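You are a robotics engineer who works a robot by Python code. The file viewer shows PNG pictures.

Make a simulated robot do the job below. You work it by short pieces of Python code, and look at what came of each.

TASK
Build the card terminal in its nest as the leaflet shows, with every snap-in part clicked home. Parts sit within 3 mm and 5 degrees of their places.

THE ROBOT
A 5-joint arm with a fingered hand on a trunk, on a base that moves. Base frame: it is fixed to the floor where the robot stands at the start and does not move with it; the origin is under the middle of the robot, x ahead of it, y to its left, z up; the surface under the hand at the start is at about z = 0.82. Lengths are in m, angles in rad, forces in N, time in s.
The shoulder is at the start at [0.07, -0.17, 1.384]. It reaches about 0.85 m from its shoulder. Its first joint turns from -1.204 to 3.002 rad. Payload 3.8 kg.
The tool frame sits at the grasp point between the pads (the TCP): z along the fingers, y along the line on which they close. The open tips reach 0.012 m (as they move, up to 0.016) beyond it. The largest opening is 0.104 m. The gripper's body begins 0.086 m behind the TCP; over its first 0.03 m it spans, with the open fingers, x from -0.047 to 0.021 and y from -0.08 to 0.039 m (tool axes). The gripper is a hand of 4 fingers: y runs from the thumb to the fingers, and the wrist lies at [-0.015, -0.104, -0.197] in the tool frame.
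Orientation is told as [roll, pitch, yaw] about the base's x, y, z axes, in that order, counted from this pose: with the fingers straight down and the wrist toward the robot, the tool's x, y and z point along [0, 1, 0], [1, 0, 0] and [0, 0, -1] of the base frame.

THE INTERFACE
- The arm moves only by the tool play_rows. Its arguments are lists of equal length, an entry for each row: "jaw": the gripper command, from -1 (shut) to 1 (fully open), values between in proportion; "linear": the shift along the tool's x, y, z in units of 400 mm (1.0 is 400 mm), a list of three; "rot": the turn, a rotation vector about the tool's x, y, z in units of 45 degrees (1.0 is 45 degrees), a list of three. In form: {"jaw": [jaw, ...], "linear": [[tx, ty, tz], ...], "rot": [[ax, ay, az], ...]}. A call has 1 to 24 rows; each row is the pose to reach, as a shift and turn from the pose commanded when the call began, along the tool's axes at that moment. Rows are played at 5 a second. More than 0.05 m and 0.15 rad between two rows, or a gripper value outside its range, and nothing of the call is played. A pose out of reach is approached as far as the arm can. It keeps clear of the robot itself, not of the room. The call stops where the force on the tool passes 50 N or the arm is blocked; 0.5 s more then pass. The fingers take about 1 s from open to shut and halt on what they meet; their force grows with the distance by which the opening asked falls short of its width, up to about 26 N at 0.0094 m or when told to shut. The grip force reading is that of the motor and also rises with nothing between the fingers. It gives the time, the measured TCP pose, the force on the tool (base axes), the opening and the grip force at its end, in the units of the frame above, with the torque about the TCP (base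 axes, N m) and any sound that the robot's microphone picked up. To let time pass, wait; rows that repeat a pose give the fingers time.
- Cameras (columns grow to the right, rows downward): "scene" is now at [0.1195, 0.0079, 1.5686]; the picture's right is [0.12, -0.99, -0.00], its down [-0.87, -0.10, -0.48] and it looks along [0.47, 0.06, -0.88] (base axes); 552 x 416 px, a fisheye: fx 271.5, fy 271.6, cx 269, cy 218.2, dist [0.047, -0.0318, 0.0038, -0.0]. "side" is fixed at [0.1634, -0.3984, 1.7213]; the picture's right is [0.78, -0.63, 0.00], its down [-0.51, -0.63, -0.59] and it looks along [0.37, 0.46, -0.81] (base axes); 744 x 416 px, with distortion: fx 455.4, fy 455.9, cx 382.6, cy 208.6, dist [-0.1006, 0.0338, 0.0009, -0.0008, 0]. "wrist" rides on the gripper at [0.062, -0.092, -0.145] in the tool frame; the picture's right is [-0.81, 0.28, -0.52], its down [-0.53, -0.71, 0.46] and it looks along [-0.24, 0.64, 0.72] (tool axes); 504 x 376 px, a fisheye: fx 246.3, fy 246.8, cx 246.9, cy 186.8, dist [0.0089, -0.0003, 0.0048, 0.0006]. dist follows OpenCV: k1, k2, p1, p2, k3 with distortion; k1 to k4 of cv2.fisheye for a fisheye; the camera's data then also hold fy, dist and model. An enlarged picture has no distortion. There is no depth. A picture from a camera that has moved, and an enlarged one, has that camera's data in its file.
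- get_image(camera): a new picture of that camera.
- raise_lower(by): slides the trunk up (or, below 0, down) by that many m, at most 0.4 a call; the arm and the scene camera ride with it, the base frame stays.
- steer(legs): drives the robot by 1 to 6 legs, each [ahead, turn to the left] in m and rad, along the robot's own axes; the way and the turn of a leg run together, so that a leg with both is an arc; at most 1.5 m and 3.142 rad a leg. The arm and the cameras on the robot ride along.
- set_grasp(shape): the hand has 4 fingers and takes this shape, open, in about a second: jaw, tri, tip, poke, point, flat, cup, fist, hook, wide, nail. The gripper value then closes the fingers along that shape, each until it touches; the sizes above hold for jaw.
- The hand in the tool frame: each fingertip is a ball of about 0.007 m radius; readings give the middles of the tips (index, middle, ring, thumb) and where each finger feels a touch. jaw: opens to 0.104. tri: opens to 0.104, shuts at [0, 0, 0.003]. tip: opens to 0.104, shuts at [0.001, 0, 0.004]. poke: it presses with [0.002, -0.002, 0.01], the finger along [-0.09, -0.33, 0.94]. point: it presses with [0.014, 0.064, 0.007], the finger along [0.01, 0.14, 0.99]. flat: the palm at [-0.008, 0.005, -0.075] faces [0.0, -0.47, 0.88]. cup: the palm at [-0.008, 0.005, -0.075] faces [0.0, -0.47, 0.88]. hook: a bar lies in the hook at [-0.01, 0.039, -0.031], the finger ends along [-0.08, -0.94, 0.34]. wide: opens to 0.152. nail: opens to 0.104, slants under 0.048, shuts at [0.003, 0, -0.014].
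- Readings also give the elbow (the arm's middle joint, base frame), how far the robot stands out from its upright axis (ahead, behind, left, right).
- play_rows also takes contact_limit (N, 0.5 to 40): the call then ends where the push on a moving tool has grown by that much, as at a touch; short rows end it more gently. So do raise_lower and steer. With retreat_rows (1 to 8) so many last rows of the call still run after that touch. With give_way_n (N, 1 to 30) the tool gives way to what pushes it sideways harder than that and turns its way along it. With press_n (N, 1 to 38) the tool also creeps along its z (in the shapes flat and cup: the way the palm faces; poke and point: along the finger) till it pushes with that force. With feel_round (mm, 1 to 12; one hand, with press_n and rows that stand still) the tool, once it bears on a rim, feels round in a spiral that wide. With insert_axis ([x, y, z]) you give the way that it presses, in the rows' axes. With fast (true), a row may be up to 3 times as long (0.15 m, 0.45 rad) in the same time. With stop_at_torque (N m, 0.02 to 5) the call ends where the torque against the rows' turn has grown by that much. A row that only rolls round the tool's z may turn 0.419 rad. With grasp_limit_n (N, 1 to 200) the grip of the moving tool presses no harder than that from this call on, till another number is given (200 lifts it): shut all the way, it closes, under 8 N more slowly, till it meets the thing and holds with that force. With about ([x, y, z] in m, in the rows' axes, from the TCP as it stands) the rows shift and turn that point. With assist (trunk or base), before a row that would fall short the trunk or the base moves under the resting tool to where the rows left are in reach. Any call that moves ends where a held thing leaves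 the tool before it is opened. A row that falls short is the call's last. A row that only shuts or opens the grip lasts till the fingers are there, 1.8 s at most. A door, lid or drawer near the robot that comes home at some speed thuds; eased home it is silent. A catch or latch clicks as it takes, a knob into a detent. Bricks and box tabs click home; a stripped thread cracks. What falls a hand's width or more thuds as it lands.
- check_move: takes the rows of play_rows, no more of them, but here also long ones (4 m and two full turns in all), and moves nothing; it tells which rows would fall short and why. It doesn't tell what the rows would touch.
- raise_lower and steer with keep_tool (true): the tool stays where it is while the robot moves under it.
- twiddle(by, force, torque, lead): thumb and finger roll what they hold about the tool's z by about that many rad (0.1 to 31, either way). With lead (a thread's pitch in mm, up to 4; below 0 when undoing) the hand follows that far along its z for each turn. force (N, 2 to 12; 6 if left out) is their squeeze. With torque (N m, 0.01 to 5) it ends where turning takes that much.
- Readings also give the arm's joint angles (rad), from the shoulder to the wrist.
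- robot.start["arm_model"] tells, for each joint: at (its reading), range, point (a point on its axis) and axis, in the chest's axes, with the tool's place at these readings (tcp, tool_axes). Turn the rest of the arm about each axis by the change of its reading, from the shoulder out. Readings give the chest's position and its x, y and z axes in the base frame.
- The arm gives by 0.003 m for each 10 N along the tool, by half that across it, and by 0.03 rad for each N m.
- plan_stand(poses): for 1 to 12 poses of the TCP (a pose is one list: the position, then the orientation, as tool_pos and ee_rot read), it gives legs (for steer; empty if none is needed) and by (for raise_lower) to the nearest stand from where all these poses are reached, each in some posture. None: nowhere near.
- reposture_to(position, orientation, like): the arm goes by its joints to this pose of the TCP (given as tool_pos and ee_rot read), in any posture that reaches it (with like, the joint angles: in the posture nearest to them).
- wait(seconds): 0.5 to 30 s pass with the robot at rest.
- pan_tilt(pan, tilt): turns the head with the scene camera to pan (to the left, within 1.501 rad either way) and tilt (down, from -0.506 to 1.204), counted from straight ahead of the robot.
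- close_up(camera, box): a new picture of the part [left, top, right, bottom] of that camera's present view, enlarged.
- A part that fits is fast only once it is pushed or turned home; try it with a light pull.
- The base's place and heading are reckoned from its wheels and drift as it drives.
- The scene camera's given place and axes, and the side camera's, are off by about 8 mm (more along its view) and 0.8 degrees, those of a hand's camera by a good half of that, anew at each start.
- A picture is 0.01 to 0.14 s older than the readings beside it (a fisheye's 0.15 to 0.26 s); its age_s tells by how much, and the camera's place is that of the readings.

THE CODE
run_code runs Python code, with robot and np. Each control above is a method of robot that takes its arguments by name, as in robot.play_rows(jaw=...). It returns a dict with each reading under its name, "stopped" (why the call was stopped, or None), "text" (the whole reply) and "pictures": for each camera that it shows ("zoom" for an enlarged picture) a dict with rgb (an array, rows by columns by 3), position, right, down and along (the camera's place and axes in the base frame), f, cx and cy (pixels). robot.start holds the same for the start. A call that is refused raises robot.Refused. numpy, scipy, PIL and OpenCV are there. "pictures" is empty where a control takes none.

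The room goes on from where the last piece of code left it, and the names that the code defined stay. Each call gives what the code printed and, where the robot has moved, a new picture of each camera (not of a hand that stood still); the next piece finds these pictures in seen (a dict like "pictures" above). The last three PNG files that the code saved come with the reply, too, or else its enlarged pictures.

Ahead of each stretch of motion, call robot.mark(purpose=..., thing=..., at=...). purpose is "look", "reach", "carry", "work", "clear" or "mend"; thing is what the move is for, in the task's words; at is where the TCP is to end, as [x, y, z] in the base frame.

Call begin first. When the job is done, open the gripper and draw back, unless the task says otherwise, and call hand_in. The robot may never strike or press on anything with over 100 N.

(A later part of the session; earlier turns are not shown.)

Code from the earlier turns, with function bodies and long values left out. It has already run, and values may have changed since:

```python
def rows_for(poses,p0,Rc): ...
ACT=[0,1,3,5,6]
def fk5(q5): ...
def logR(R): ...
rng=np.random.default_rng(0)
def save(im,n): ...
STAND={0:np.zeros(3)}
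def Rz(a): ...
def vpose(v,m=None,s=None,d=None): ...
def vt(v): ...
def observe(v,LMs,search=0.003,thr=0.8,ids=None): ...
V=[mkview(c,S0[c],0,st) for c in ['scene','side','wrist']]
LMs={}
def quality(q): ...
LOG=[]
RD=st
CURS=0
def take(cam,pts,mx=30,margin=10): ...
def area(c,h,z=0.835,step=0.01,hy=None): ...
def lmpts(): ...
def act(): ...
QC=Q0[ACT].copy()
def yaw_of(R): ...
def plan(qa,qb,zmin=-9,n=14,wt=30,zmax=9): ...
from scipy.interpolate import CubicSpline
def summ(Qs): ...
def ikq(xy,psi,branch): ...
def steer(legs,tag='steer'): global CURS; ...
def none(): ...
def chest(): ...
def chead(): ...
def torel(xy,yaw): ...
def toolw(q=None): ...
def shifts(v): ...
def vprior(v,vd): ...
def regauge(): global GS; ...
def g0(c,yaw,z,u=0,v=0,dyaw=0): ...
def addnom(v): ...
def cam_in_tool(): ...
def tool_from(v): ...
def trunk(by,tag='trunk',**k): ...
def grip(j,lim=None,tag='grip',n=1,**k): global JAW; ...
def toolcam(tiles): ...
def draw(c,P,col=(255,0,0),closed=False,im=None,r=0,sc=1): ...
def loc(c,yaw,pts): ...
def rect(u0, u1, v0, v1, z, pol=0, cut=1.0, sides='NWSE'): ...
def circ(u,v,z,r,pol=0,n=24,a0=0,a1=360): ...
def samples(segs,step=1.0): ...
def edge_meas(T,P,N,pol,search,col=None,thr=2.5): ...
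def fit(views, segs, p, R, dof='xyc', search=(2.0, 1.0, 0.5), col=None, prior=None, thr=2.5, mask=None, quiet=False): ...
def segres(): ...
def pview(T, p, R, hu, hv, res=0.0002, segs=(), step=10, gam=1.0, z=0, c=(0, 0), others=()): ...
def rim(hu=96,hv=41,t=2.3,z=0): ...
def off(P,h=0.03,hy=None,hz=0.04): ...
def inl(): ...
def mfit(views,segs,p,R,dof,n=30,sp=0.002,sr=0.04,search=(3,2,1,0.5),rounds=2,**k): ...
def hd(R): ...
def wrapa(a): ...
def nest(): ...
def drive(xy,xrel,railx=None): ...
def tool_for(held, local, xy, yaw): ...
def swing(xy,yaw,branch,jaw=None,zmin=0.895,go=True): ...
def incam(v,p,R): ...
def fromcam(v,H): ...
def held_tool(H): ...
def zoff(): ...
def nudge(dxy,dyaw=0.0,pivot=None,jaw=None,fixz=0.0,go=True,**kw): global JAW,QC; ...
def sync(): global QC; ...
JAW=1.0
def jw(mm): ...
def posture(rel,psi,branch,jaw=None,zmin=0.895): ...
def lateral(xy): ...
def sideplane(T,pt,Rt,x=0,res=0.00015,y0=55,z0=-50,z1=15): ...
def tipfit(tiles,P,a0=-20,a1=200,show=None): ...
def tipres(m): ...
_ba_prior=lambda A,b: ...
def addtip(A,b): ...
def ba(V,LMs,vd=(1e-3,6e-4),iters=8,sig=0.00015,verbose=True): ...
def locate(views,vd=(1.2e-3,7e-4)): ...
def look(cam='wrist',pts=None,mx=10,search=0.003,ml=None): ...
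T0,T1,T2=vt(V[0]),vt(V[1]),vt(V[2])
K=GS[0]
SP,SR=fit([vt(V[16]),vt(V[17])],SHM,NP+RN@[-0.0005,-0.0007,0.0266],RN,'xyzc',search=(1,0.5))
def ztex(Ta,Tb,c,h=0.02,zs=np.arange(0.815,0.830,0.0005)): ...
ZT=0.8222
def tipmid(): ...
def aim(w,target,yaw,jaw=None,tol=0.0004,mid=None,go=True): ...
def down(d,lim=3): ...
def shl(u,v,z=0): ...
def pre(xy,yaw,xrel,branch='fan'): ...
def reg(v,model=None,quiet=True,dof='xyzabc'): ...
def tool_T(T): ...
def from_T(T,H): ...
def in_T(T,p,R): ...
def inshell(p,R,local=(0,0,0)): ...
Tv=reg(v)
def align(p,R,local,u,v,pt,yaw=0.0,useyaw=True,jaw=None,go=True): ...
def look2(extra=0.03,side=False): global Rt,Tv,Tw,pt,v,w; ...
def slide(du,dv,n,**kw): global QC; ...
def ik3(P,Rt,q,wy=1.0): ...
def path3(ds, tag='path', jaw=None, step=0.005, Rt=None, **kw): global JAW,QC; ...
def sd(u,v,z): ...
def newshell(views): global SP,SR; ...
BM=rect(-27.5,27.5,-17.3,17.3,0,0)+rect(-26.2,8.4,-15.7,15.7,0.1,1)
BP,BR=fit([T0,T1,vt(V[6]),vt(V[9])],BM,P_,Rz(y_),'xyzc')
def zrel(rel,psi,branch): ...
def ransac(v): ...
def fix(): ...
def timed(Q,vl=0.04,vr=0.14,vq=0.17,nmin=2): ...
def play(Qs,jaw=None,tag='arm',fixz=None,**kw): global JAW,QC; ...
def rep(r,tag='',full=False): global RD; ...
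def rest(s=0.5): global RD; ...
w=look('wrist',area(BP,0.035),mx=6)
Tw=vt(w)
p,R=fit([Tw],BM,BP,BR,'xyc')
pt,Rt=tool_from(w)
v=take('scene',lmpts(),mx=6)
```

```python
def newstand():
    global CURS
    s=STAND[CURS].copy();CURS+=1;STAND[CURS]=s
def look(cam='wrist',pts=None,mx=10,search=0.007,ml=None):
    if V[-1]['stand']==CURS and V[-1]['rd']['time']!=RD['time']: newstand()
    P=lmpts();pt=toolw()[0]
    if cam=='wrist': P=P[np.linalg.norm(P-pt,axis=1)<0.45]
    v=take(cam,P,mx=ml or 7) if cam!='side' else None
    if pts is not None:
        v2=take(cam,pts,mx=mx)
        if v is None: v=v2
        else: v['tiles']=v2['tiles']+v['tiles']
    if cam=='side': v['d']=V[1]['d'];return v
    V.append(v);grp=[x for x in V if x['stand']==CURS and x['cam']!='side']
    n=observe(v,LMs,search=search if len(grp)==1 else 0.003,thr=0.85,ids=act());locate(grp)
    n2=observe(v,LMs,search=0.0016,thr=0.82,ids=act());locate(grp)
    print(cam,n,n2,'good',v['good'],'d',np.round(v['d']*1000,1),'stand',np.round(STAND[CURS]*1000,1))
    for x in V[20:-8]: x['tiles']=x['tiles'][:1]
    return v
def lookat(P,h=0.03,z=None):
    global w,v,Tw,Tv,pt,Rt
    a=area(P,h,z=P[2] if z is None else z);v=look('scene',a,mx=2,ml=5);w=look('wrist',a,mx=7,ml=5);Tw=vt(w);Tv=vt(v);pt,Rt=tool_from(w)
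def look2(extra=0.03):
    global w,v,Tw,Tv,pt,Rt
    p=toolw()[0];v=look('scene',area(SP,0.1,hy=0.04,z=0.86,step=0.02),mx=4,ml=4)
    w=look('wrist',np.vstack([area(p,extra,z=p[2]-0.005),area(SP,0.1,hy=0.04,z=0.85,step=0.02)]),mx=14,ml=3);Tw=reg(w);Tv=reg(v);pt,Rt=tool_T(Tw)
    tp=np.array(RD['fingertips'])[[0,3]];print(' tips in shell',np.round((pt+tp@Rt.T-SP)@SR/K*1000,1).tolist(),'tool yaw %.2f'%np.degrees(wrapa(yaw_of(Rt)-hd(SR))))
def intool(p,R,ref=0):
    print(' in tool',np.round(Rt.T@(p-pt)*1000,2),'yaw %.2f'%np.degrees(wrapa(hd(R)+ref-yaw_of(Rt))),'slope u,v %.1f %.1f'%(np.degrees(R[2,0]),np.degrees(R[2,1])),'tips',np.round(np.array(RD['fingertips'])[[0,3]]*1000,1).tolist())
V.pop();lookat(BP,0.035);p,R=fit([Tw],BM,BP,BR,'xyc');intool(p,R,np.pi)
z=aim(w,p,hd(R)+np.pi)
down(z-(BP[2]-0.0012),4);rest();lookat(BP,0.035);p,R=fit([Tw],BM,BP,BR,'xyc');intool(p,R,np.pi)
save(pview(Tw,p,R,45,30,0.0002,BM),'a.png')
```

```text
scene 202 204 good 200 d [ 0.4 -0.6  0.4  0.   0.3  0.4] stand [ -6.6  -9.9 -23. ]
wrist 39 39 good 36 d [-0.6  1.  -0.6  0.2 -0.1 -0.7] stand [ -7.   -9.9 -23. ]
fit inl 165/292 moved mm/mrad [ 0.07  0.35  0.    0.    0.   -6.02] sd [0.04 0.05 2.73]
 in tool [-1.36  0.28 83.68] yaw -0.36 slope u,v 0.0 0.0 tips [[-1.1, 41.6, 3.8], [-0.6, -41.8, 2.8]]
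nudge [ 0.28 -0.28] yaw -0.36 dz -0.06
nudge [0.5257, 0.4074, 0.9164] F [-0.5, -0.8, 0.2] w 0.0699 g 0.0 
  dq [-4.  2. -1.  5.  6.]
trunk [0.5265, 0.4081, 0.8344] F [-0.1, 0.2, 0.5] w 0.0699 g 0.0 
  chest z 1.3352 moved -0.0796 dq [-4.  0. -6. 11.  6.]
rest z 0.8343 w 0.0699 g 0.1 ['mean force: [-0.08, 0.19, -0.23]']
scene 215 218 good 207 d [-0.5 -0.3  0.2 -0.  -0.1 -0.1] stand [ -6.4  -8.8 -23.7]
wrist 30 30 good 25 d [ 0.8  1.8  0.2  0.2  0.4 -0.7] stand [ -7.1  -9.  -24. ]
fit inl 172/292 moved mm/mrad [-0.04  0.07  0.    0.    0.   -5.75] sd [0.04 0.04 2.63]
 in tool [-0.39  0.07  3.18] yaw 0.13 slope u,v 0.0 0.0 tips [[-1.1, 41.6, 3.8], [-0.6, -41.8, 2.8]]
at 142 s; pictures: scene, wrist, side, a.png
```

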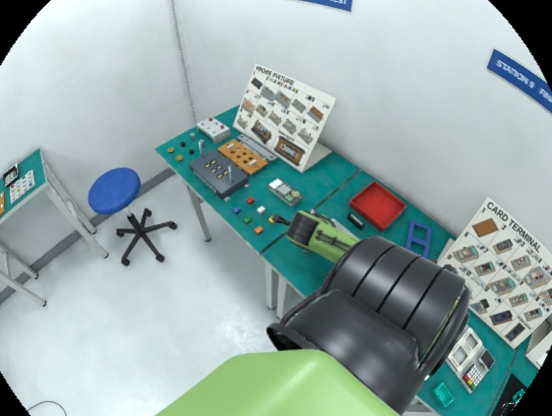

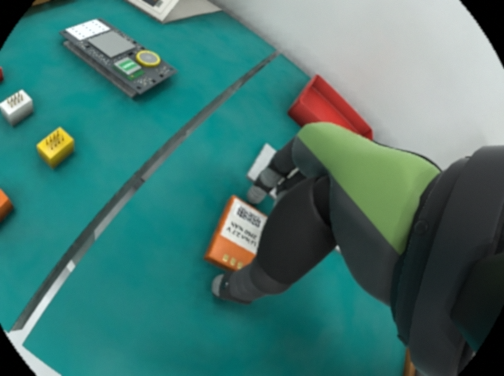

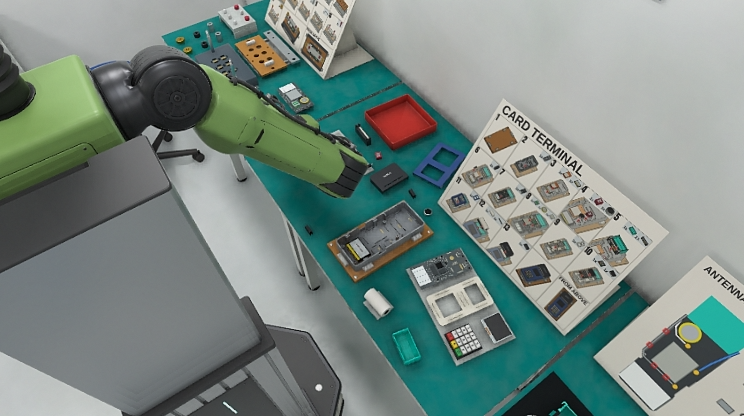

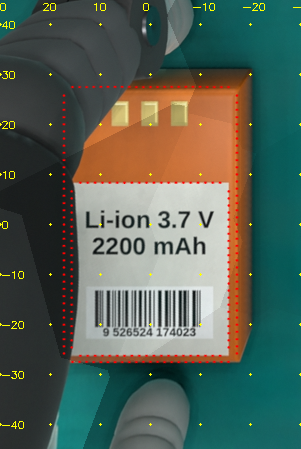

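```python
HC=in_T(Tw,p,R)
path3([[0,0,-0.0013]],jaw=jw(60));grip(-1,9)
tgt=shl(-5.15,13.2)
robot.mark(purpose='carry',thing='battery',at=[tgt[0],tgt[1],0.848])
trunk(0.078);off(BP,0.034,0.025)
xy,ty,dz=tool_for(held_tool(HC),(0,0,-10.5),tgt,hd(SR));pre(xy,ty,0.42)
drive(xy,0.42);rest(1.0);v=fix()
swing(xy,ty,'fan',zmin=0.885)
trunk(0.878-toolw()[0][2]);rest()
look2(0.035)
p2,R2=mfit([Tw,Tv],BM,*from_T(Tw,HC),'xyzabc',n=10,sp=0.001,sr=0.03,search=(2,1,0.5),rounds=1);inshell(p2,R2,(0,0,-10.5));intool(p2,R2,np.pi)
save(np.hstack([pview(T,p2,R2,45,35,0.00017,BM,step=5) for T in (Tw,Tv)]),'a.png')
```

```text
tilt max 0.1 1 rows
path [0.5267, 0.4079, 0.832] F [0.1, -0.3, -0.3] w 0.0607 g 0.0 
  dq [-5.  1. -6. 12.  7.] chest z 1.3353
grip [0.5268, 0.4079, 0.8319] F [-0.1, 0.5, 0.2] w 0.0496 g 8.4 | mean force: [-0.22, 0.0, -0.27] | touch: [[-0.0003, 0.0266, 0.0049], -, -, [0.0, -0.0305, 0.0023]]
  tips [[0.5, 30.9, 3.3], [-8.8, -2.9, -52.1], [-25.1, -6.6, -60.2], [-0.1, -35.1, 3.0]]
trunk [0.5264, 0.4083, 0.9102] F [-0.3, 1.3, -0.8] w 0.0495 g 9.3 | touch: [[-0.0004, 0.0274, 0.0042], -, -, [-0.0002, -0.0291, 0.0029]]
  chest z 1.413 moved 0.0777 dq [ 0. -1. -7.  5. -0.]
lat -0.445 [-1.0457  2.163   1.2452  1.1374  0.7629] tcp z 1.0944489984055057 (np.float64(0.09912719533319032), array([ 1.5395, -0.3463]), np.float64(0.1062201738454911))
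drive -0.435 turn 0.000 lat 0.001
steer [0.51, -0.039, 0.9097] F [-0.2, 0.6, 0.0] w 0.0495 g 9.1 | touch: [[-0.0006, 0.0266, 0.0035], -, -, [0.0005, -0.0289, 0.0029]]
  odo [0.0526, -0.3397, 1.533] chest [0.0506, -0.3387, 1.4115] q [-0.323, 0.679, 0.0, 1.888, 0.0, -1.571, 1.689]
rest z 0.9103 w 0.0495 g 8.5 ['mean force: [-0.13, -0.09, -0.2]', 'touch: [[-0.0004, 0.0274, 0.0038], -, -, [0.0001, -0.029, 0.0029]]']
fix 229 220 226 good 221 stand [ -3.8   4.8 -27.6] chest [ 0.0379 -0.337   1.4122] heading 86.3
24 rows; min [ 0.2852 -0.4581 -0.521 ] max [ 0.4196 -0.4433 -0.3197] tilt 0.9
goal rel [ 0.4196 -0.4433] psi 90.7 [-1.0463  2.1645  1.2523  1.1312  0.7609] z 1.092 zmin 0.891 slope [ 1.5297 -0.3305]
arm [0.51, 0.0614, 1.0911] F [-0.1, -0.1, 0.0] w 0.0493 g 8.4 | touch: [[0.0001, 0.027, 0.0035], -, -, [-0.0003, -0.0291, 0.0033]]
  dq [ 1. -6. -6. 10.  0.] chest z 1.412
trunk [0.5114, 0.0619, 0.8801] F [-0.4, -0.5, -0.5] w 0.0493 g 8.7 | touch: [[-0.0001, 0.0265, 0.0036], -, -, [0.0004, -0.0288, 0.0026]]
  chest z 1.1999 moved -0.2121 dq [-1. -6. -2. -0.  0.]
rest z 0.8796 w 0.0493 g 9.5 ['mean force: [0.1, -0.03, -0.55]', 'touch: [[-0.0002, 0.0263, 0.0042], -, -, [0.0001, -0.0296, 0.0035]]']
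scene 102 102 good 96 d [ 0.3  0.1 -0.1 -0.  -0.7 -0.9] stand [ -4.4   5.8 -28. ]
wrist 6 6 good 4 d [ 1.7  0.4 -1.8  0.2 -0.1 -0.4] stand [ -4.7   5.6 -26. ]
 reg wrist inl 740 shift [0.68 0.71 0.  ] [ 0.  -0.1  1.7]
 reg scene inl 659 shift [ 0.01 -0.19  0.06] [ 0.   0.  -2.2]
 tips in shell [[-36.9, 10.5, 18.1], [28.6, 10.7, 18.2]] tool yaw 179.70
fit inl 272/584 moved mm/mrad [-0.01 -0.    0.    0.82 -0.22 -0.29] sd [0.05 0.06 0.07 4.52 2.65 2.63]
 in shell [-4.43 11.58  9.23] yaw -0.21 slope u,v 1.0 0.7 deg
 in tool [-0.65 -1.63  1.58] yaw 0.08 slope u,v 1.0 0.6 tips [[0.5, 30.9, 3.3], [-0.1, -35.1, 3.0]]
at 158 s; pictures: scene, wrist, side, a.png
```

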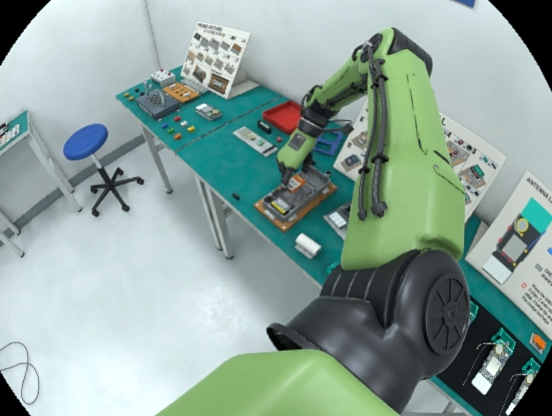

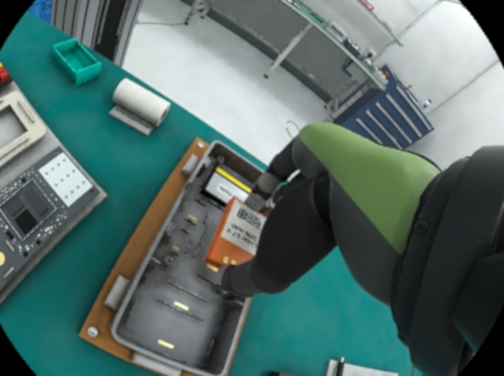

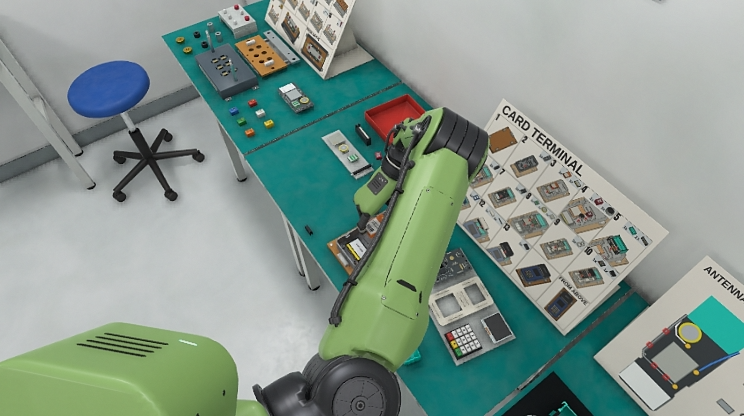

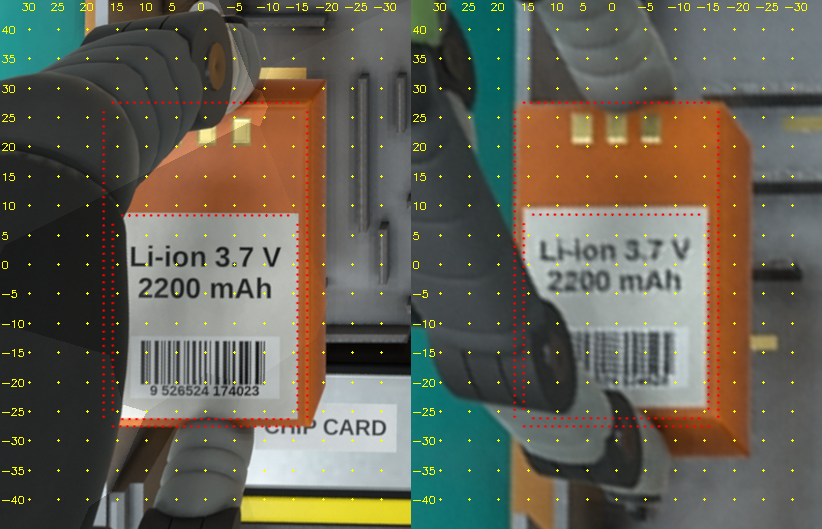

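```python
BL=rect(-26.2,8.4,-15.6,15.6,0.1,1)
p2,R2=mfit([Tw,Tv],BL,p2+R2@[0.0005,0,0.001],R2,'xyzabc',n=10,sp=0.0007,sr=0.02,search=(1.5,1,0.5),rounds=1,col=[0,0.3,0.7],thr=10);inshell(p2,R2,(0,0,-10.5));intool(p2,R2,np.pi);segres()
save(np.hstack([pview(T,p2,R2,35,25,0.00017,BM,step=5) for T in (Tw,Tv)]),'a.png')
```

```text
fit inl 149/244 moved mm/mrad [-0.    0.   -0.    0.19 -0.08 -0.01] sd [0.05 0.07 0.07 6.73 3.96 3.64]
 in shell [-3.75 11.03  9.96] yaw -0.18 slope u,v 0.5 0.2 deg
 in tool [-0.19 -2.41  0.84] yaw 0.12 slope u,v 0.5 0.2 tips [[0.5, 30.9, 3.3], [-0.1, -35.1, 3.0]]
[(0, 0.0), (2, 0.02), (3, -0.03)]
[(0, 0.01), (1, -0.26), (2, 0.28), (3, 0.03)]
at 158 s; pictures: a.png
```

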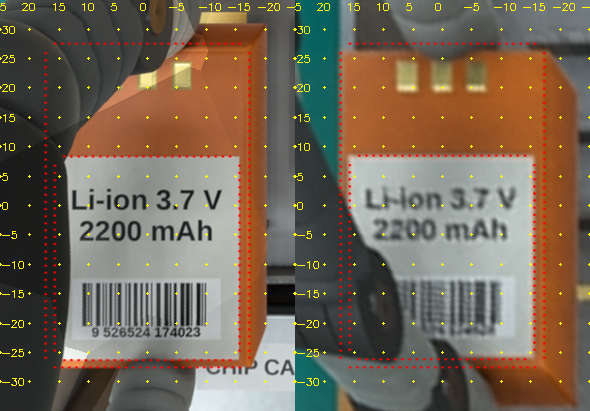

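```python
HC=in_T(Tw,p2,R2)
h=align(p2,R2,(0,0,0),-5.15,13.15,pt)
down((h+5.5)/1000*K,4);rest();look2(0.035)
p2,R2=mfit([Tw,Tv],BL,*from_T(Tw,HC),'xyzabc',n=5,sp=0.0007,sr=0.02,search=(1.5,1,0.5),rounds=1,col=[0,0.3,0.7],thr=10);inshell(p2,R2,(0,0,0));none()
```

```text
nudge [-1.21  2.22] yaw 0.18 dz 2.88
nudge [0.5089, 0.0626, 0.8812] F [0.0, 0.0, -0.3] w 0.0493 g 9.0 | touch: [[0.0001, 0.0272, 0.0049], -, -, [-0.0007, -0.0289, 0.0034]]
  dq [-4. -2. -1. -1. -6.]
 height in shell now 23.30
trunk [0.5107, 0.0639, 0.8522] F [-0.1, 0.4, 0.0] w 0.0493 g 9.1 | touch: [[-0.0001, 0.027, 0.0046], -, -, [-0.0006, -0.0294, 0.0024]]
  chest z 1.17 moved -0.0298 dq [-3. -2. -4.  3. -4.]
rest z 0.852 w 0.0493 g 8.7 ['mean force: [0.19, -0.15, -0.72]', 'touch: [[-0.0009, 0.0271, 0.0033], -, -, [0.0001, -0.0294, 0.0028]]']
scene 107 108 good 100 d [ 0.8  0.1 -0.  -0.  -0.7 -1. ] stand [ -4.7   5.1 -27.7]
wrist 7 6 good 4 d [ 1.6  0.1 -0.3  0.4 -0.5 -1. ] stand [ -4.7   4.9 -27.1]
 reg wrist inl 681 shift [ 0.9   0.58 -0.3 ] [ 0.  -0.1  0.7]
 reg scene inl 713 shift [ 0.2   0.01 -0.09] [-0.   0.  -1.9]
 tips in shell [[-38.4, 12.2, -7.8], [27.1, 12.9, -7.7]] tool yaw -179.84
fit inl 149/244 moved mm/mrad [-0.    0.   -0.    0.28 -0.04 -0.08] sd [0.05 0.08 0.06 6.99 3.96 3.79]
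 in shell [-5.34 12.91 -5.45] yaw 0.28 slope u,v 0.5 0.2 deg
at 161 s; pictures: scene, wrist, side
```

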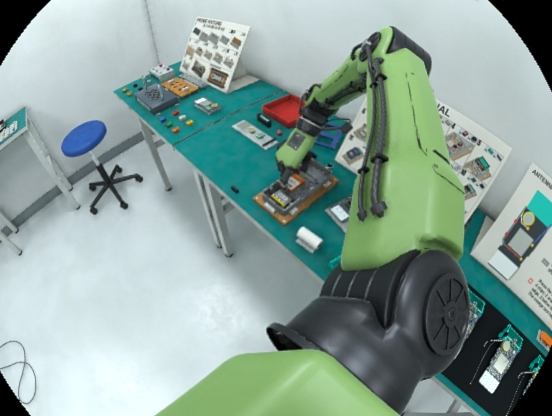

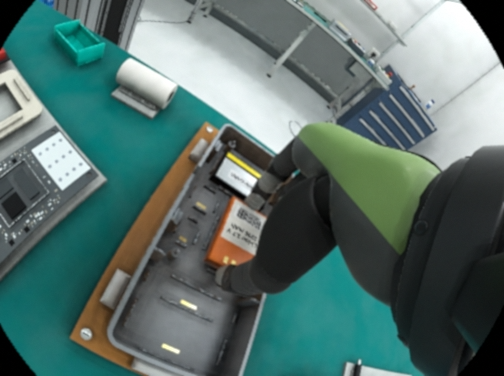

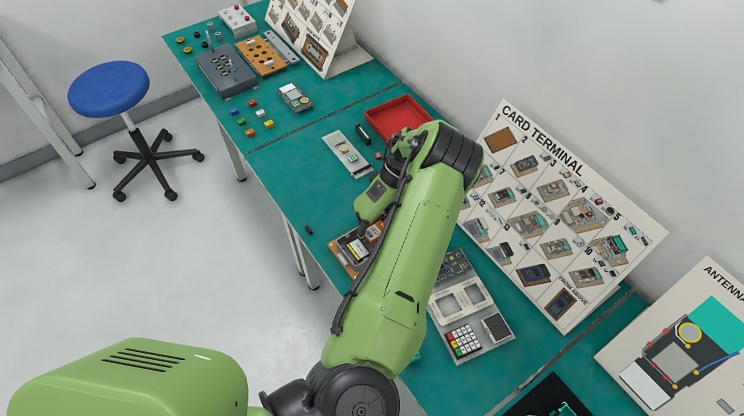

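```python
down(0.0040,3)
grip(jw(56.5));trunk(0.012)
robot.mark(purpose='work',thing='battery',at=list(shl(-5,13,0)))
rest();look2(0.035)
p2,R2=mfit([Tw,Tv],BL,shl(-5.15,13.1,-11.3),SR,'xyzabc',n=8,sp=0.0007,sr=0.03,search=(1.5,1,0.5),rounds=1,col=[0,0.3,0.7],thr=10);inshell(p2,R2,(0,0,0));none()
```

```text
trunk [0.5084, 0.064, 0.8485] F [0.6, -0.6, 0.2] w 0.0493 g 9.0 | touch: [[-0.0009, 0.0271, 0.0043], -, -, [-0.0006, -0.0289, 0.0027]]
  chest z 1.1678 moved -0.0023 dq [-4. -2. -1. -4. -6.]
grip [0.5089, 0.0637, 0.8485] F [1.8, -0.5, 1.3] w 0.0544 g 0.1 | mean force: [0.59, 0.19, 0.2] | touch: [[0.0033, 0.0384, 0.0061], -, -, -]
  tips [[-0.5, 32.9, 3.7], [-8.0, -1.9, -58.2], [-24.9, -3.9, -65.6], [-0.4, -36.1, 2.8]]
trunk [0.5088, 0.0645, 0.8598] F [0.7, -0.6, -0.4] w 0.0578 g 0.0 
  chest z 1.1792 moved 0.0114 dq [-4. -2. -2. -1. -6.]
rest z 0.8599 w 0.0579 g 0.1 ['mean force: [0.05, 0.13, 0.21]']
scene 107 106 good 100 d [ 0.6 -0.1  0.1 -0.  -0.9 -1.2] stand [ -4.8   5.3 -27.8]
wrist 7 7 good 5 d [ 2.1  0.3 -1.6  0.2 -0.3 -1.3] stand [ -4.5   4.7 -26.6]
 reg wrist inl 667 shift [ 0.01  0.35 -0.26] [ 0.1 -0.1 -1.4]
 reg scene inl 682 shift [-0.64 -0.36 -0.05] [ 0.1  0.  -2.5]
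 tips in shell [[-43.1, 13.3, -1.2], [28.8, 13.6, 0.0]] tool yaw -179.71
fit inl 189/244 moved mm/mrad [  0.11  -0.11   0.23  -1.86 -12.53  -6.93] sd [0.07 0.08 0.14 4.49 4.84 3.73]
 in shell [ -3.77  12.81 -11.47] yaw -0.50 slope u,v 0.7 1.1 deg
at 165 s; pictures: scene, wrist, side
```

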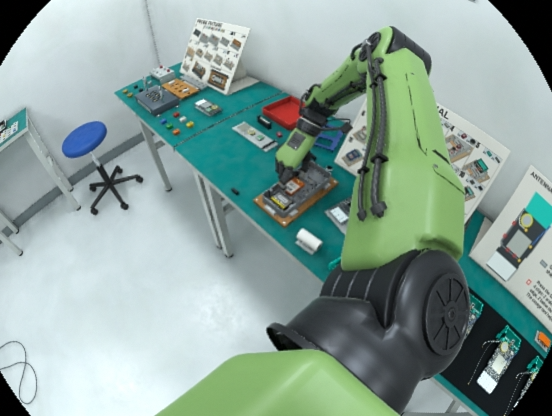

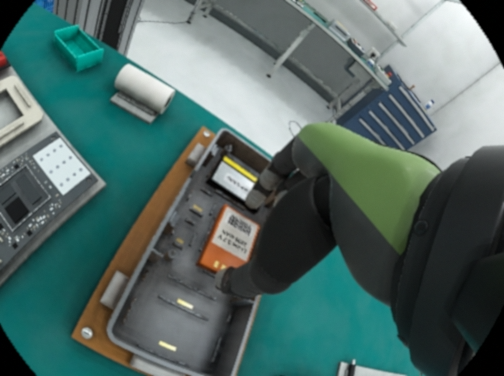

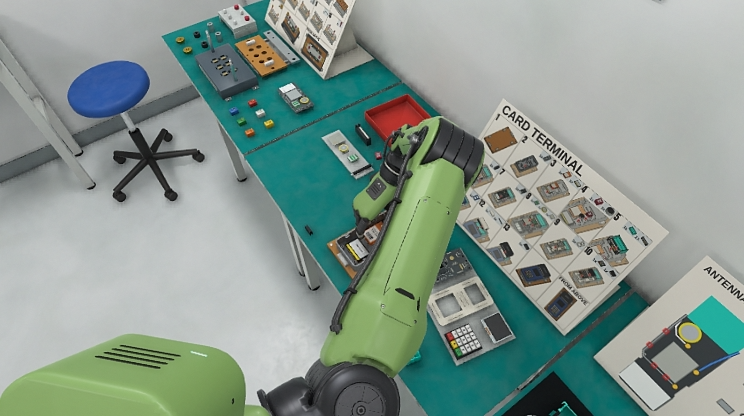

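```python
path3([[0,0,0.002]+sd(2,0,0)],jaw=jw(40));grip(-1,9)
r=down(0.011,12);rest();look2(0.035)
p2,R2=mfit([Tw,Tv],BL,shl(-5.15,13.1,-11.3),SR,'xyzabc',n=8,sp=0.0007,sr=0.02,search=(1.5,1,0.5),rounds=2,col=[0,0.3,0.7],thr=10);inshell(p2,R2,(0,0,0))
save(np.hstack([pview(T,p2,R2,45,35,0.00017,BM,step=5) for T in (Tw,Tv)]),'a.png')
```

```text
tilt max 0.2 1 rows
path [0.5118, 0.0633, 0.8633] F [0.2, 0.3, 0.2] w 0.045 g 2.0 
  dq [-4. -1. -5.  2. -2.] chest z 1.1792
grip [0.5117, 0.0632, 0.8632] F [0.2, -0.2, 0.5] w 0.0 g 3.5 | mean force: [-0.04, -0.05, 0.08]
  tips [[1.7, 5.1, 3.8], [-9.3, -3.7, -47.1], [-25.1, -7.0, -55.5], [0.0, -8.6, 2.3]]
trunk [0.5103, 0.0641, 0.8552] F [-0.2, -1.3, 10.4] w 0.0 g 8.2 | heard: snap
  chest z 1.1695 moved -0.0097 dq [-3.  2. -8.  9.  3.]
rest z 0.8551 w 0.0 g 9.3 ['mean force: [0.0, -1.69, 10.64]']
scene 110 111 good 103 d [ 0.6  0.1 -0.1 -0.  -0.7 -1. ] stand [ -4.5   5.3 -27.8]
wrist 8 7 good 6 d [ 1.2  0.6 -1.6  0.   0.4 -0.4] stand [ -4.3   5.3 -26.4]
 reg wrist inl 661 shift [-0.02  1.05 -0.24] [ 0.1 -0.1  0.1]
 reg scene inl 584 shift [-0.98  0.31  0.33] [-0.  -0.1 -2.5]
 tips in shell [[-8.8, 11.6, -5.8], [1.0, 13.3, -2.9]] tool yaw -179.73
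fit inl 147/244 moved mm/mrad [ 0.   -0.    0.    0.1  -0.    0.04] sd [0.07 0.08 0.14 5.11 5.97 5.07]
 in shell [ -4.21  12.65 -11.93] yaw 0.15 slope u,v -0.3 0.0 deg
at 171 s; pictures: scene, wrist, side, a.png
```

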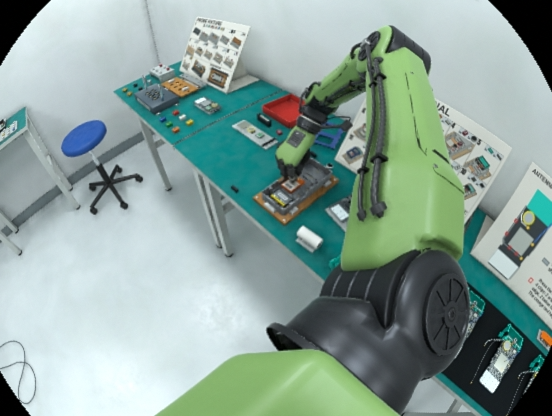

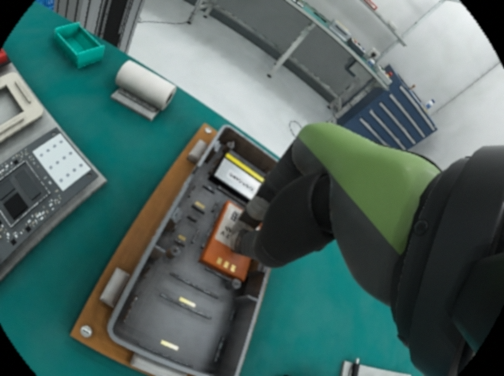

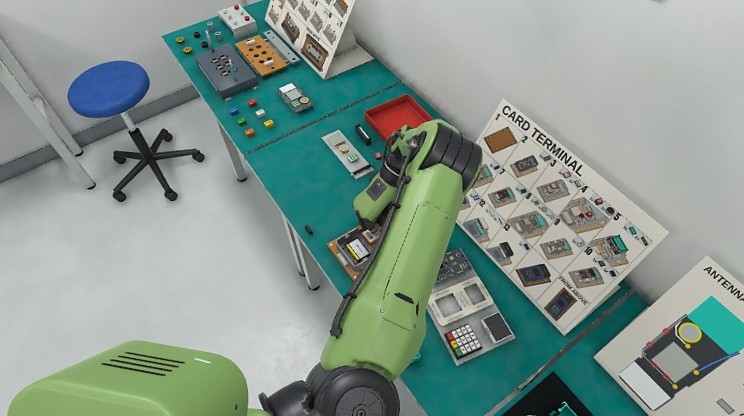

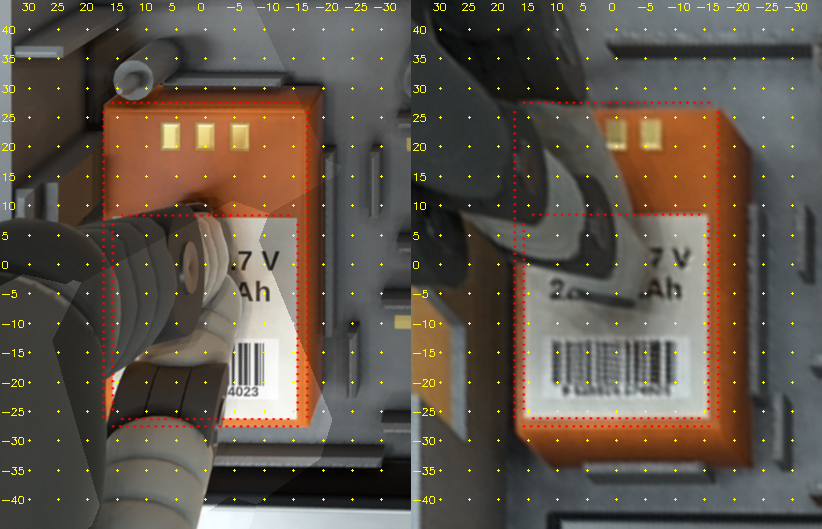

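```python
newshell([v])
RM=rect(-9.6,9.6,-6.8,6.8,0,0)+rect(-6,6,-3.75,3.75,0.5,1)
P_,y_=g0((0.655,0.245),0,0.835,9.2,1.0,62.5);T6=vt(V[6]);T9=vt(V[9])
RP,RR=mfit([T0,T1,T6],RM,P_,Rz(y_),'xyzc',n=6,sp=0.001,sr=0.05,search=(1.5,1,0.5),rounds=1);segres();print(RP,np.degrees(hd(RR)),RP[2]-ZT)
save(np.hstack([pview(T,RP,RR,18,16,0.00009,RM+rect(-9.6,9.6,-6.8,6.8,-10.5),step=5) for T in (T0,T1,T6)]),'a.png')
lat=lateral(RP);psi=np.degrees(wrapa(hd(RR)-chead()));print(lat,psi)
for x in (0.25,0.3,0.35,0.4,0.45):
    q=ikq((x,lat),np.radians(psi),'fan');print(x,q,fk5(q)[0][2],quality(q))
```

```text
fit inl 516/1018 moved mm/mrad [-0.8   0.48  0.    0.    0.   -2.79] sd [0.04 0.02 0.47]
shell in nest [-1.0197 -0.0246 26.8114] 0.2823861659931401
fit inl 166/258 moved mm/mrad [ 0.01 -0.01 -0.01  0.    0.    1.52] sd [ 0.12  0.08  0.13 10.51]
[(0, -0.11), (1, 0.11), (2, -0.04), (3, 0.0), (4, -0.23), (5, -0.33), (7, -0.21)]
[(0, 0.0), (1, 0.0), (2, 0.05), (3, -0.19), (4, -0.27), (5, -0.02), (7, -0.22)]
[(0, -0.07), (1, -0.02), (2, -0.2), (3, 0.11), (4, -0.31), (7, -0.07)]
[0.669  0.2476 0.8316] 63.7385253803539 0.009388686040359695
-0.5935554561958594 -22.60893230008566
0.25 [-0.8728  1.208   1.3678 -0.0469  1.5185] -0.5249582805272028 (np.float64(0.07509882304771837), array([ 0.7942, -0.4205]), np.float64(0.27912044398482627))
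0.3 [-0.9193  1.3886  1.4443 -0.1108  1.7046] -0.48568039381813105 (np.float64(0.08062726662649859), array([ 0.7652, -0.3015]), np.float64(0.2326046554926513))
0.35 [-0.9646  1.5772  1.4684 -0.1308  1.8985] -0.4491599813427694 (np.float64(0.0871592754106206), array([ 0.6931, -0.2554]), np.float64(0.18730498567268938))
0.4 [-1.0084  1.7593  1.4426 -0.1093  2.0857] -0.41622843792110215 (np.float64(0.09377554006345461), array([ 0.6287, -0.2853]), np.float64(0.14349749686481506))
0.45 [-1.0513  1.926   1.3723 -0.0506  2.2574] -0.38559836490028887 (np.float64(0.09869618274481719), array([ 0.6052, -0.3789]), np.float64(0.10060684756035032))
at 171 s; pictures: a.png
```

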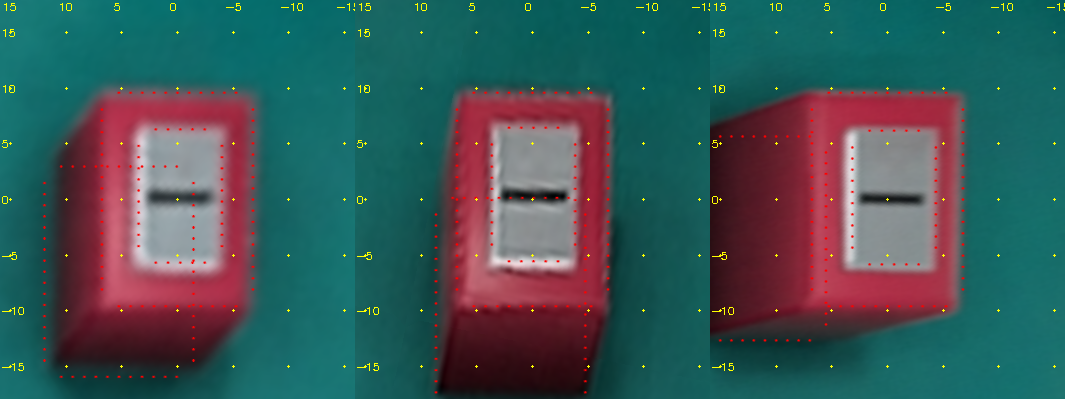

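```python
def approach(P,yaw,branch,xrel,jaw=None,hover=0.89,clear=0.885,railx=None,final=True):
    lat=lateral(P);psi=wrapa(yaw-chead());qb=ikq((xrel,lat),psi,branch);Q=plan(QC,qb);zr=np.array([fk5(q)[0][2] for q in Q])
    cz=max(hover-zr[-1],clear+0.008-zr.min());by=cz-chest()[0][2]
    if by>0.004 or toolw()[0][2]<clear-0.004: trunk(max(by,clear-toolw()[0][2]))
    if abs(torel(P,0)[0][0]-xrel)>0.025: drive(P,xrel,railx);rest(1.0);fix()
    Qs=swing(P,yaw,branch,go=False);zr=np.array([fk5(q)[0][2] for q in Qs]);need=clear-0.006-(zr.min()+chest()[0][2])
    if need>0: trunk(need+0.004)
    play(Qs,jaw)
    if final and toolw()[0][2]>hover+0.025: trunk(hover-toolw()[0][2])
    rest()
sync()
robot.mark(purpose='reach',thing='red read head',at=[RP[0],RP[1],0.835])
approach(RP,hd(RR),'fan',0.37,jaw=jw(31))
lookat(RP,0.02);p,R=fit([Tw],RM,RP,RR,'xyc');intool(p,R)
save(pview(Tw,p,R,20,20,0.0001,RM,step=5),'a.png')
```

```text
trunk [0.5119, 0.0634, 1.0101] F [0.1, -0.3, -0.8] w 0.0 g 8.8 
  chest z 1.3227 moved 0.1533 dq [ 4. -3.  2.  5.  0.]
drive 0.253 turn 0.000 lat -0.000
steer [0.5171, 0.3255, 1.0099] F [-0.6, -0.4, 0.4] w 0.0 g 9.0 
  odo [0.0567, -0.0813, 1.535] chest [0.058, -0.0813, 1.3239] q [-1.04, 2.169, 0.0, 1.236, 0.0, 1.162, 0.768]
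rest z 1.0099 w 0.0 g 8.6 ['mean force: [-0.24, 0.1, 0.17]']
fix 167 154 161 good 160 stand [ -4.4  -3.2 -28.5] chest [ 0.0512 -0.0888  1.3236] heading 86.5
17 rows; min [ 0.3738 -0.596  -0.4325] max [ 0.421  -0.4478 -0.316 ] tilt 0.2
goal rel [ 0.3738 -0.596 ] psi -22.7 [-0.9864  1.6663  1.454  -0.1188  1.9919] z 0.891 zmin 0.891 slope [ 0.6591 -0.2709]
arm [0.6655, 0.2706, 0.8903] F [0.1, -0.4, 0.6] w 0.0311 g 0.0 
  dq [ 0. -3.  2.  6.  1.] chest z 1.3238
rest z 0.8903 w 0.0311 g 0.0 ['mean force: [0.33, 0.08, 0.0]']
scene 120 124 good 116 d [ 0.3 -0.5  0.4  0.  -0.1 -0.1] stand [ -3.6  -3.6 -27.7]
wrist 48 48 good 29 d [ 0.9  0.7  1.5 -0.8  0.2  0.4] stand [ -4.2  -3.4 -28.3]
fit inl 73/86 moved mm/mrad [  0.16  -0.11   0.     0.     0.   -20.67] sd [ 0.09  0.06 11.74]
 in tool [-1.88  1.73 58.79] yaw -1.23 slope u,v 0.0 0.0 tips [[-0.4, 22.2, 3.8], [0.5, -22.6, 2.3]]
at 182 s; pictures: scene, wrist, side, a.png
```

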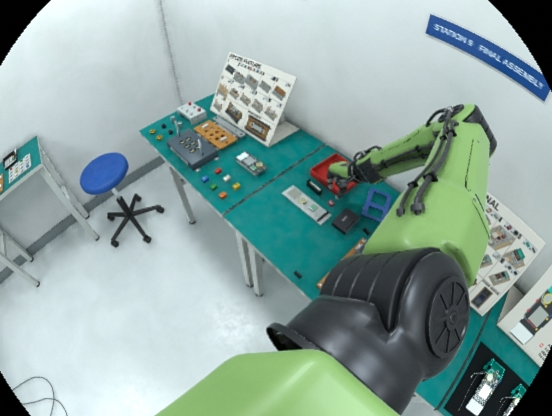

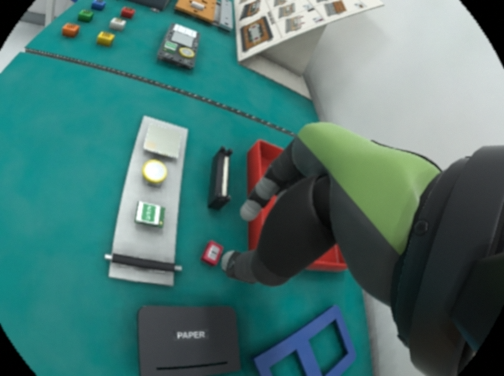

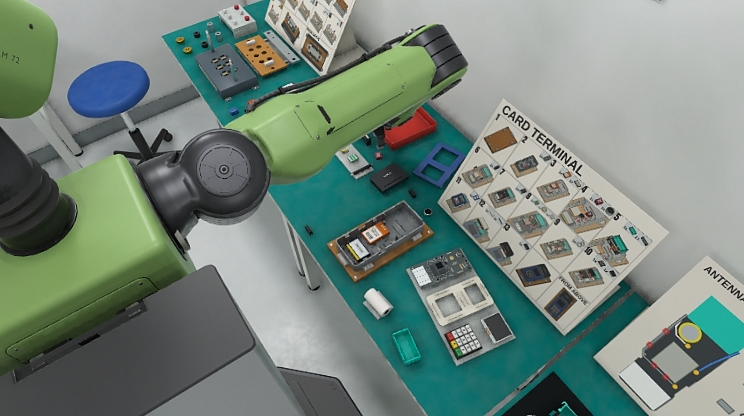

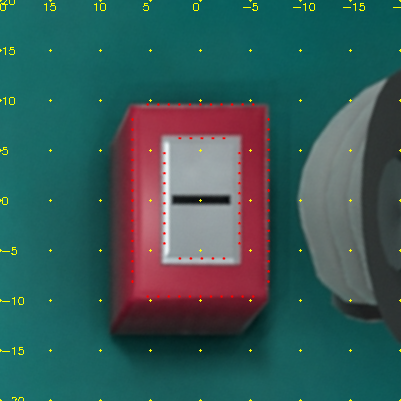

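```python
def aim(w,target,yaw,jaw=None,tol=0.0005,mid=None,go=True):
    pt,Rt=tool_from(w);m=tipmid() if mid is None else np.array(mid);M=pt+Rt@m;dy=0.0 if yaw is None else wrapa(yaw-yaw_of(Rt));d=np.array(target[:2])-M[:2]
    if np.linalg.norm(d)<tol and abs(dy)<0.012: print('no nudge',d*1000,dy);return M[2]
    return M[2]+nudge(d,dy,pivot=(M,pt),jaw=jaw,go=go)
z=aim(w,p,hd(R))
down(z-0.8305,2.5);rest();lookat(RP,0.02);p,R=fit([Tw],RM,p,R,'xyc');intool(p,R);none()
```

```text
nudge [2.2  0.93] yaw -1.23 dz 0.75
nudge [0.6663, 0.2706, 0.8918] F [0.0, 0.2, 0.1] w 0.0311 g 0.0 
  dq [ 2. -3.  1.  8. -2.]
trunk [0.6656, 0.2714, 0.8336] F [0.3, 0.1, -0.6] w 0.0311 g 0.0 
  chest z 1.2665 moved -0.0573 dq [ 2. -1.  1.  8. -2.]
rest z 0.8336 w 0.0311 g 0.0 ['mean force: [-0.07, -0.13, 0.13]']
scene 138 139 good 132 d [ 0.6  0.3 -0.2 -0.  -0.1 -0.1] stand [ -4.3  -2.7 -28.5]
wrist 30 31 good 26 d [-0.4 -0.3  0.5 -0.2 -0.1 -1. ] stand [ -5.  -3. -29.]
fit inl 66/86 moved mm/mrad [-0.08 -0.15  0.    0.    0.   17.33] sd [ 0.09  0.06 12.44]
 in tool [-0.78 -0.58  2.61] yaw 0.73 slope u,v 0.0 0.0 tips [[-0.4, 22.2, 3.8], [0.5, -22.6, 2.3]]
at 187 s; pictures: scene, wrist, side
```

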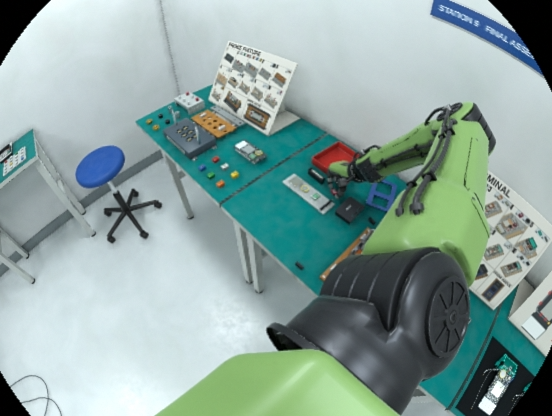

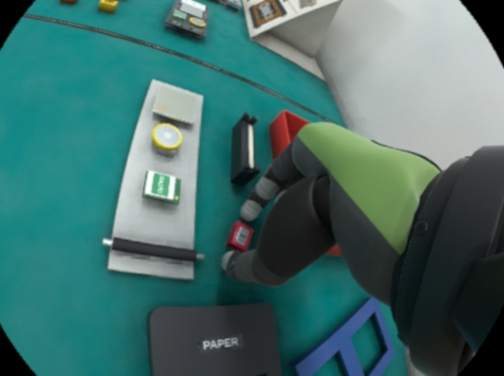

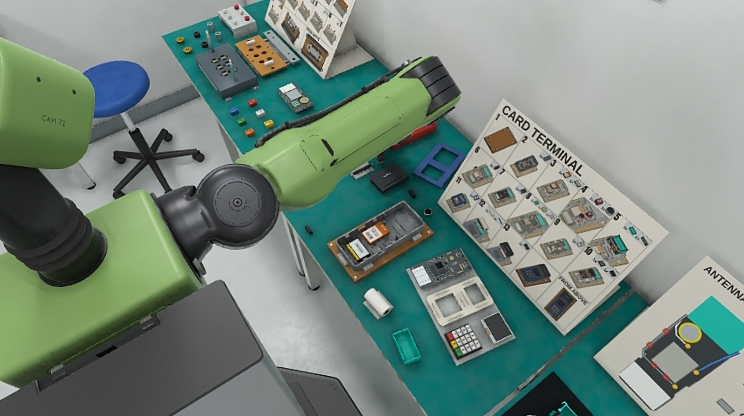

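```python
HC=in_T(Tw,p,R)
def carry(xy,ty,branch='fan',xrel=0.42,hover=0.878,lift=0.06,clear=0.885,railx=None):
    lat=lateral(xy);psi=wrapa(ty-chead());qb=ikq((xrel,lat),psi,branch);Q=plan(QC,qb);zr=np.array([fk5(q)[0][2] for q in Q])
    trunk(max(lift,clear+0.008-zr.min()-chest()[0][2]));rest()
    assert RD['grip_force']>2 and RD['gripper_width']>0.0003,'nothing held'
    if abs(torel(xy,0)[0][0]-xrel)>0.02: drive(xy,xrel,railx);rest(1.0);fix()
    Qs=swing(xy,ty,branch,go=False);zr=np.array([fk5(q)[0][2] for q in Qs]);need=clear-0.006-(zr.min()+chest()[0][2])
    if need>0: trunk(need+0.004)
    play(Qs)
    if toolw()[0][2]>hover+0.012: trunk(hover-toolw()[0][2])
    rest()
grip(-1,7);off(RP,0.014)
tgt=shl(-3.2,-22.3);xy,ty,dz=tool_for(held_tool(HC),(0,0,-9.4),tgt,hd(SR)+np.pi)
robot.mark(purpose='carry',thing='red read head',at=[xy[0],xy[1],0.851])
carry(xy,ty,hover=0.872)
look2(0.02)
p2,R2=mfit([Tw,Tv],RM,*from_T(Tw,HC),'xyzabc',n=12,sp=0.0008,sr=0.05,search=(1.5,1,0.5),rounds=2,prior=dict(a=0.1,b=0.1));inshell(p2,R2,(0,0,-9.4));intool(p2,R2)
save(np.hstack([pview(T,p2,R2,22,22,0.0001,RM+rect(-9.6,9.6,-6.8,6.8,-9.4),step=5) for T in (Tw,Tv)]),'a.png')
```

```text
grip [0.6657, 0.2714, 0.8336] F [-0.3, -1.0, -0.5] w 0.0164 g 6.9 | mean force: [0.09, 0.13, 0.29] | touch: [[0.0005, 0.009, 0.0037], -, -, [-0.0001, -0.0108, 0.0039]]
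  tips [[0.5, 13.1, 4.0], [-8.0, -2.7, -57.8], [-24.5, -4.8, -65.1], [0.0, -16.7, 2.3]]
trunk [0.6668, 0.2708, 0.8928] F [0.6, 0.7, -0.3] w 0.0164 g 7.0 | touch: [[0.0001, 0.0088, 0.0034], -, -, [0.0002, -0.0111, 0.0033]]
  chest z 1.3256 moved 0.0591 dq [ 2. -3. -1.  8. -2.]
rest z 0.893 w 0.0164 g 7.3 ['mean force: [-0.18, -0.15, -0.21]', 'touch: [[0.0003, 0.0091, 0.0042], -, -, [-0.0001, -0.011, 0.0041]]']
drive -0.286 turn 0.000 lat -0.001
steer [0.6547, -0.0213, 0.8938] F [-0.1, -0.4, 0.0] w 0.0164 g 7.0 | touch: [[0.0, 0.0092, 0.0037], -, -, [0.0005, -0.0114, 0.004]]
  odo [0.0487, -0.3778, 1.547] chest [0.0491, -0.3819, 1.3251] q [-0.993, 1.676, 0.0, 1.452, 0.0, -0.12, 2.019]
rest z 0.8937 w 0.0164 g 7.5 ['mean force: [0.06, -0.2, 0.24]', 'touch: [[0.0001, 0.0089, 0.004], -, -, [-0.0005, -0.011, 0.0037]]']
fix 157 143 154 good 148 stand [ -1.9   6.2 -31.3] chest [ 0.0351 -0.3757  1.3265] heading 86.8
17 rows; min [ 0.3786 -0.5951 -0.4291] max [ 0.4187 -0.4484 -0.3198] tilt 0.2
goal rel [ 0.4187 -0.4484] psi 89.4 [-1.0451  2.1522  1.2419  1.1331  0.7709] z 1.007 zmin 0.897 slope [ 1.5189 -0.3675]
arm [0.5073, 0.0272, 1.0073] F [-0.2, -0.4, -0.2] w 0.015 g 7.2 | touch: [[0.0008, 0.0097, 0.0054], -, -, [-0.0005, -0.0105, 0.0044]]
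  dq [ 1. -0. -1.  7. -1.] chest z 1.3265
trunk [0.5071, 0.027, 0.8712] F [0.9, -0.9, -0.3] w 0.0131 g 6.5 | touch: [[0.0017, 0.0091, 0.0051], -, -, [0.0009, -0.0113, 0.0054]]
  chest z 1.1905 moved -0.1360 dq [ 3. -0. -1.  7.  0.]
rest z 0.8727 w 0.0131 g 6.6 ['mean force: [-0.44, 0.13, -0.24]', 'touch: [[0.0007, 0.0088, 0.0055], -, -, [0.0008, -0.0106, 0.0052]]']
scene 108 110 good 102 d [ 1.   0.1 -0.1 -0.  -0.7 -1. ] stand [ -2.2   5.6 -31.4]
wrist 10 7 good 6 d [ 1.5  0.2 -0.9  0.2 -0.3 -0.4] stand [ -2.5   5.4 -30.3]
 reg wrist inl 619 shift [ 0.71 -0.09  0.22] [ 0.  -0.   1.4]
 reg scene inl 534 shift [ 0.11 -0.67  0.02] [ 0.   0.  -0.7]
 tips in shell [[-19.3, -25.9, 11.5], [10.2, -25.9, 12.2]] tool yaw 179.47
fit inl 89/172 moved mm/mrad [ 0.04  0.02  0.08 -6.95 -3.38  2.36] sd [ 0.13  0.09  0.18 26.19 19.3  13.45]
 in shell [ -4.13 -24.77   3.32] yaw 179.05 slope u,v 0.4 -5.0 deg
 in tool [ 0.57 -1.47  2.23] yaw -0.42 slope u,v 0.4 -5.0 tips [[1.0, 13.9, 3.5], [0.7, -15.9, 2.6]]
at 200 s; pictures: scene, wrist, side, a.png
```

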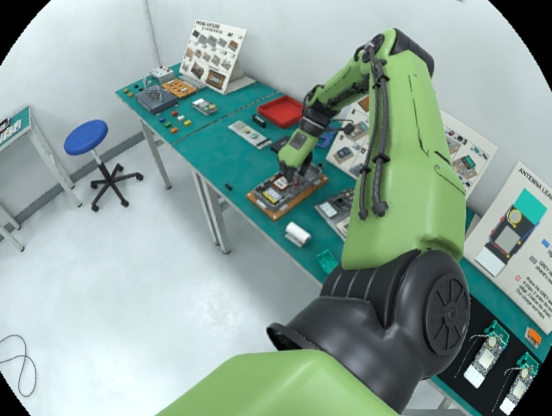

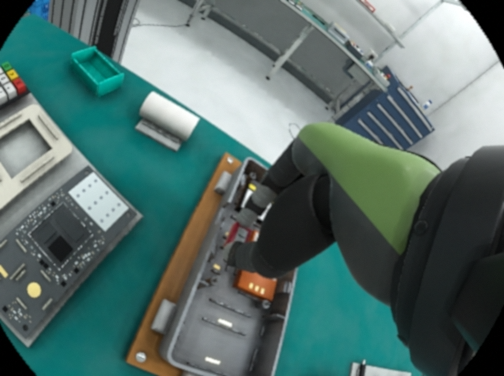

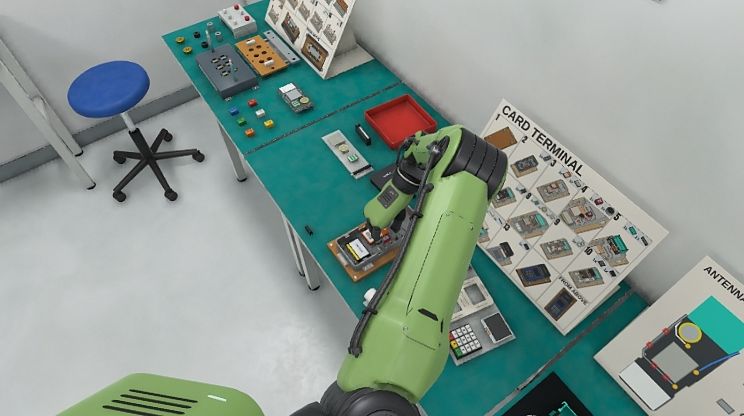

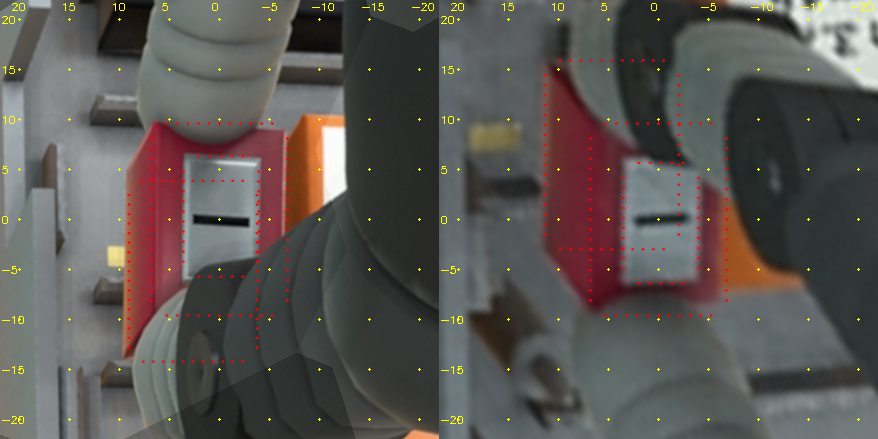

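```python
RM2=rect(-9.6,9.6,-6.8,6.8,0,0,sides='WE')+rect(-6.3,6.3,-3.6,3.6,0.7,1,0.5)+rect(-0.4,0.4,-2.9,2.9,0.7,-1,0.2,'NS')*3+rect(-9.6,9.6,-6.8,6.8,-9.4,0,sides='W')
p2,R2=mfit([Tw,Tv],RM2,p2,Rz(hd(R2)),'xyzabc',n=14,sp=0.0005,sr=0.04,search=(1,0.5),rounds=2);inshell(p2,R2,(0,0,-9.4));intool(p2,R2)
save(np.hstack([pview(T,p2,R2,18,18,0.0001,RM2,step=5) for T in (Tw,Tv)]),'a.png')
```

```text
fit inl 150/230 moved mm/mrad [ 0.   -0.02 -0.    1.64 -3.01 -1.27] sd [ 0.06  0.08  0.09 12.   29.04 13.98]
 in shell [ -4.33 -25.07   2.53] yaw 177.90 slope u,v 2.1 -2.7 deg
 in tool [ 0.5  -1.55  3.  ] yaw -1.57 slope u,v 2.0 -2.7 tips [[1.0, 13.9, 3.5], [0.7, -15.9, 2.6]]
at 200 s; pictures: a.png
```

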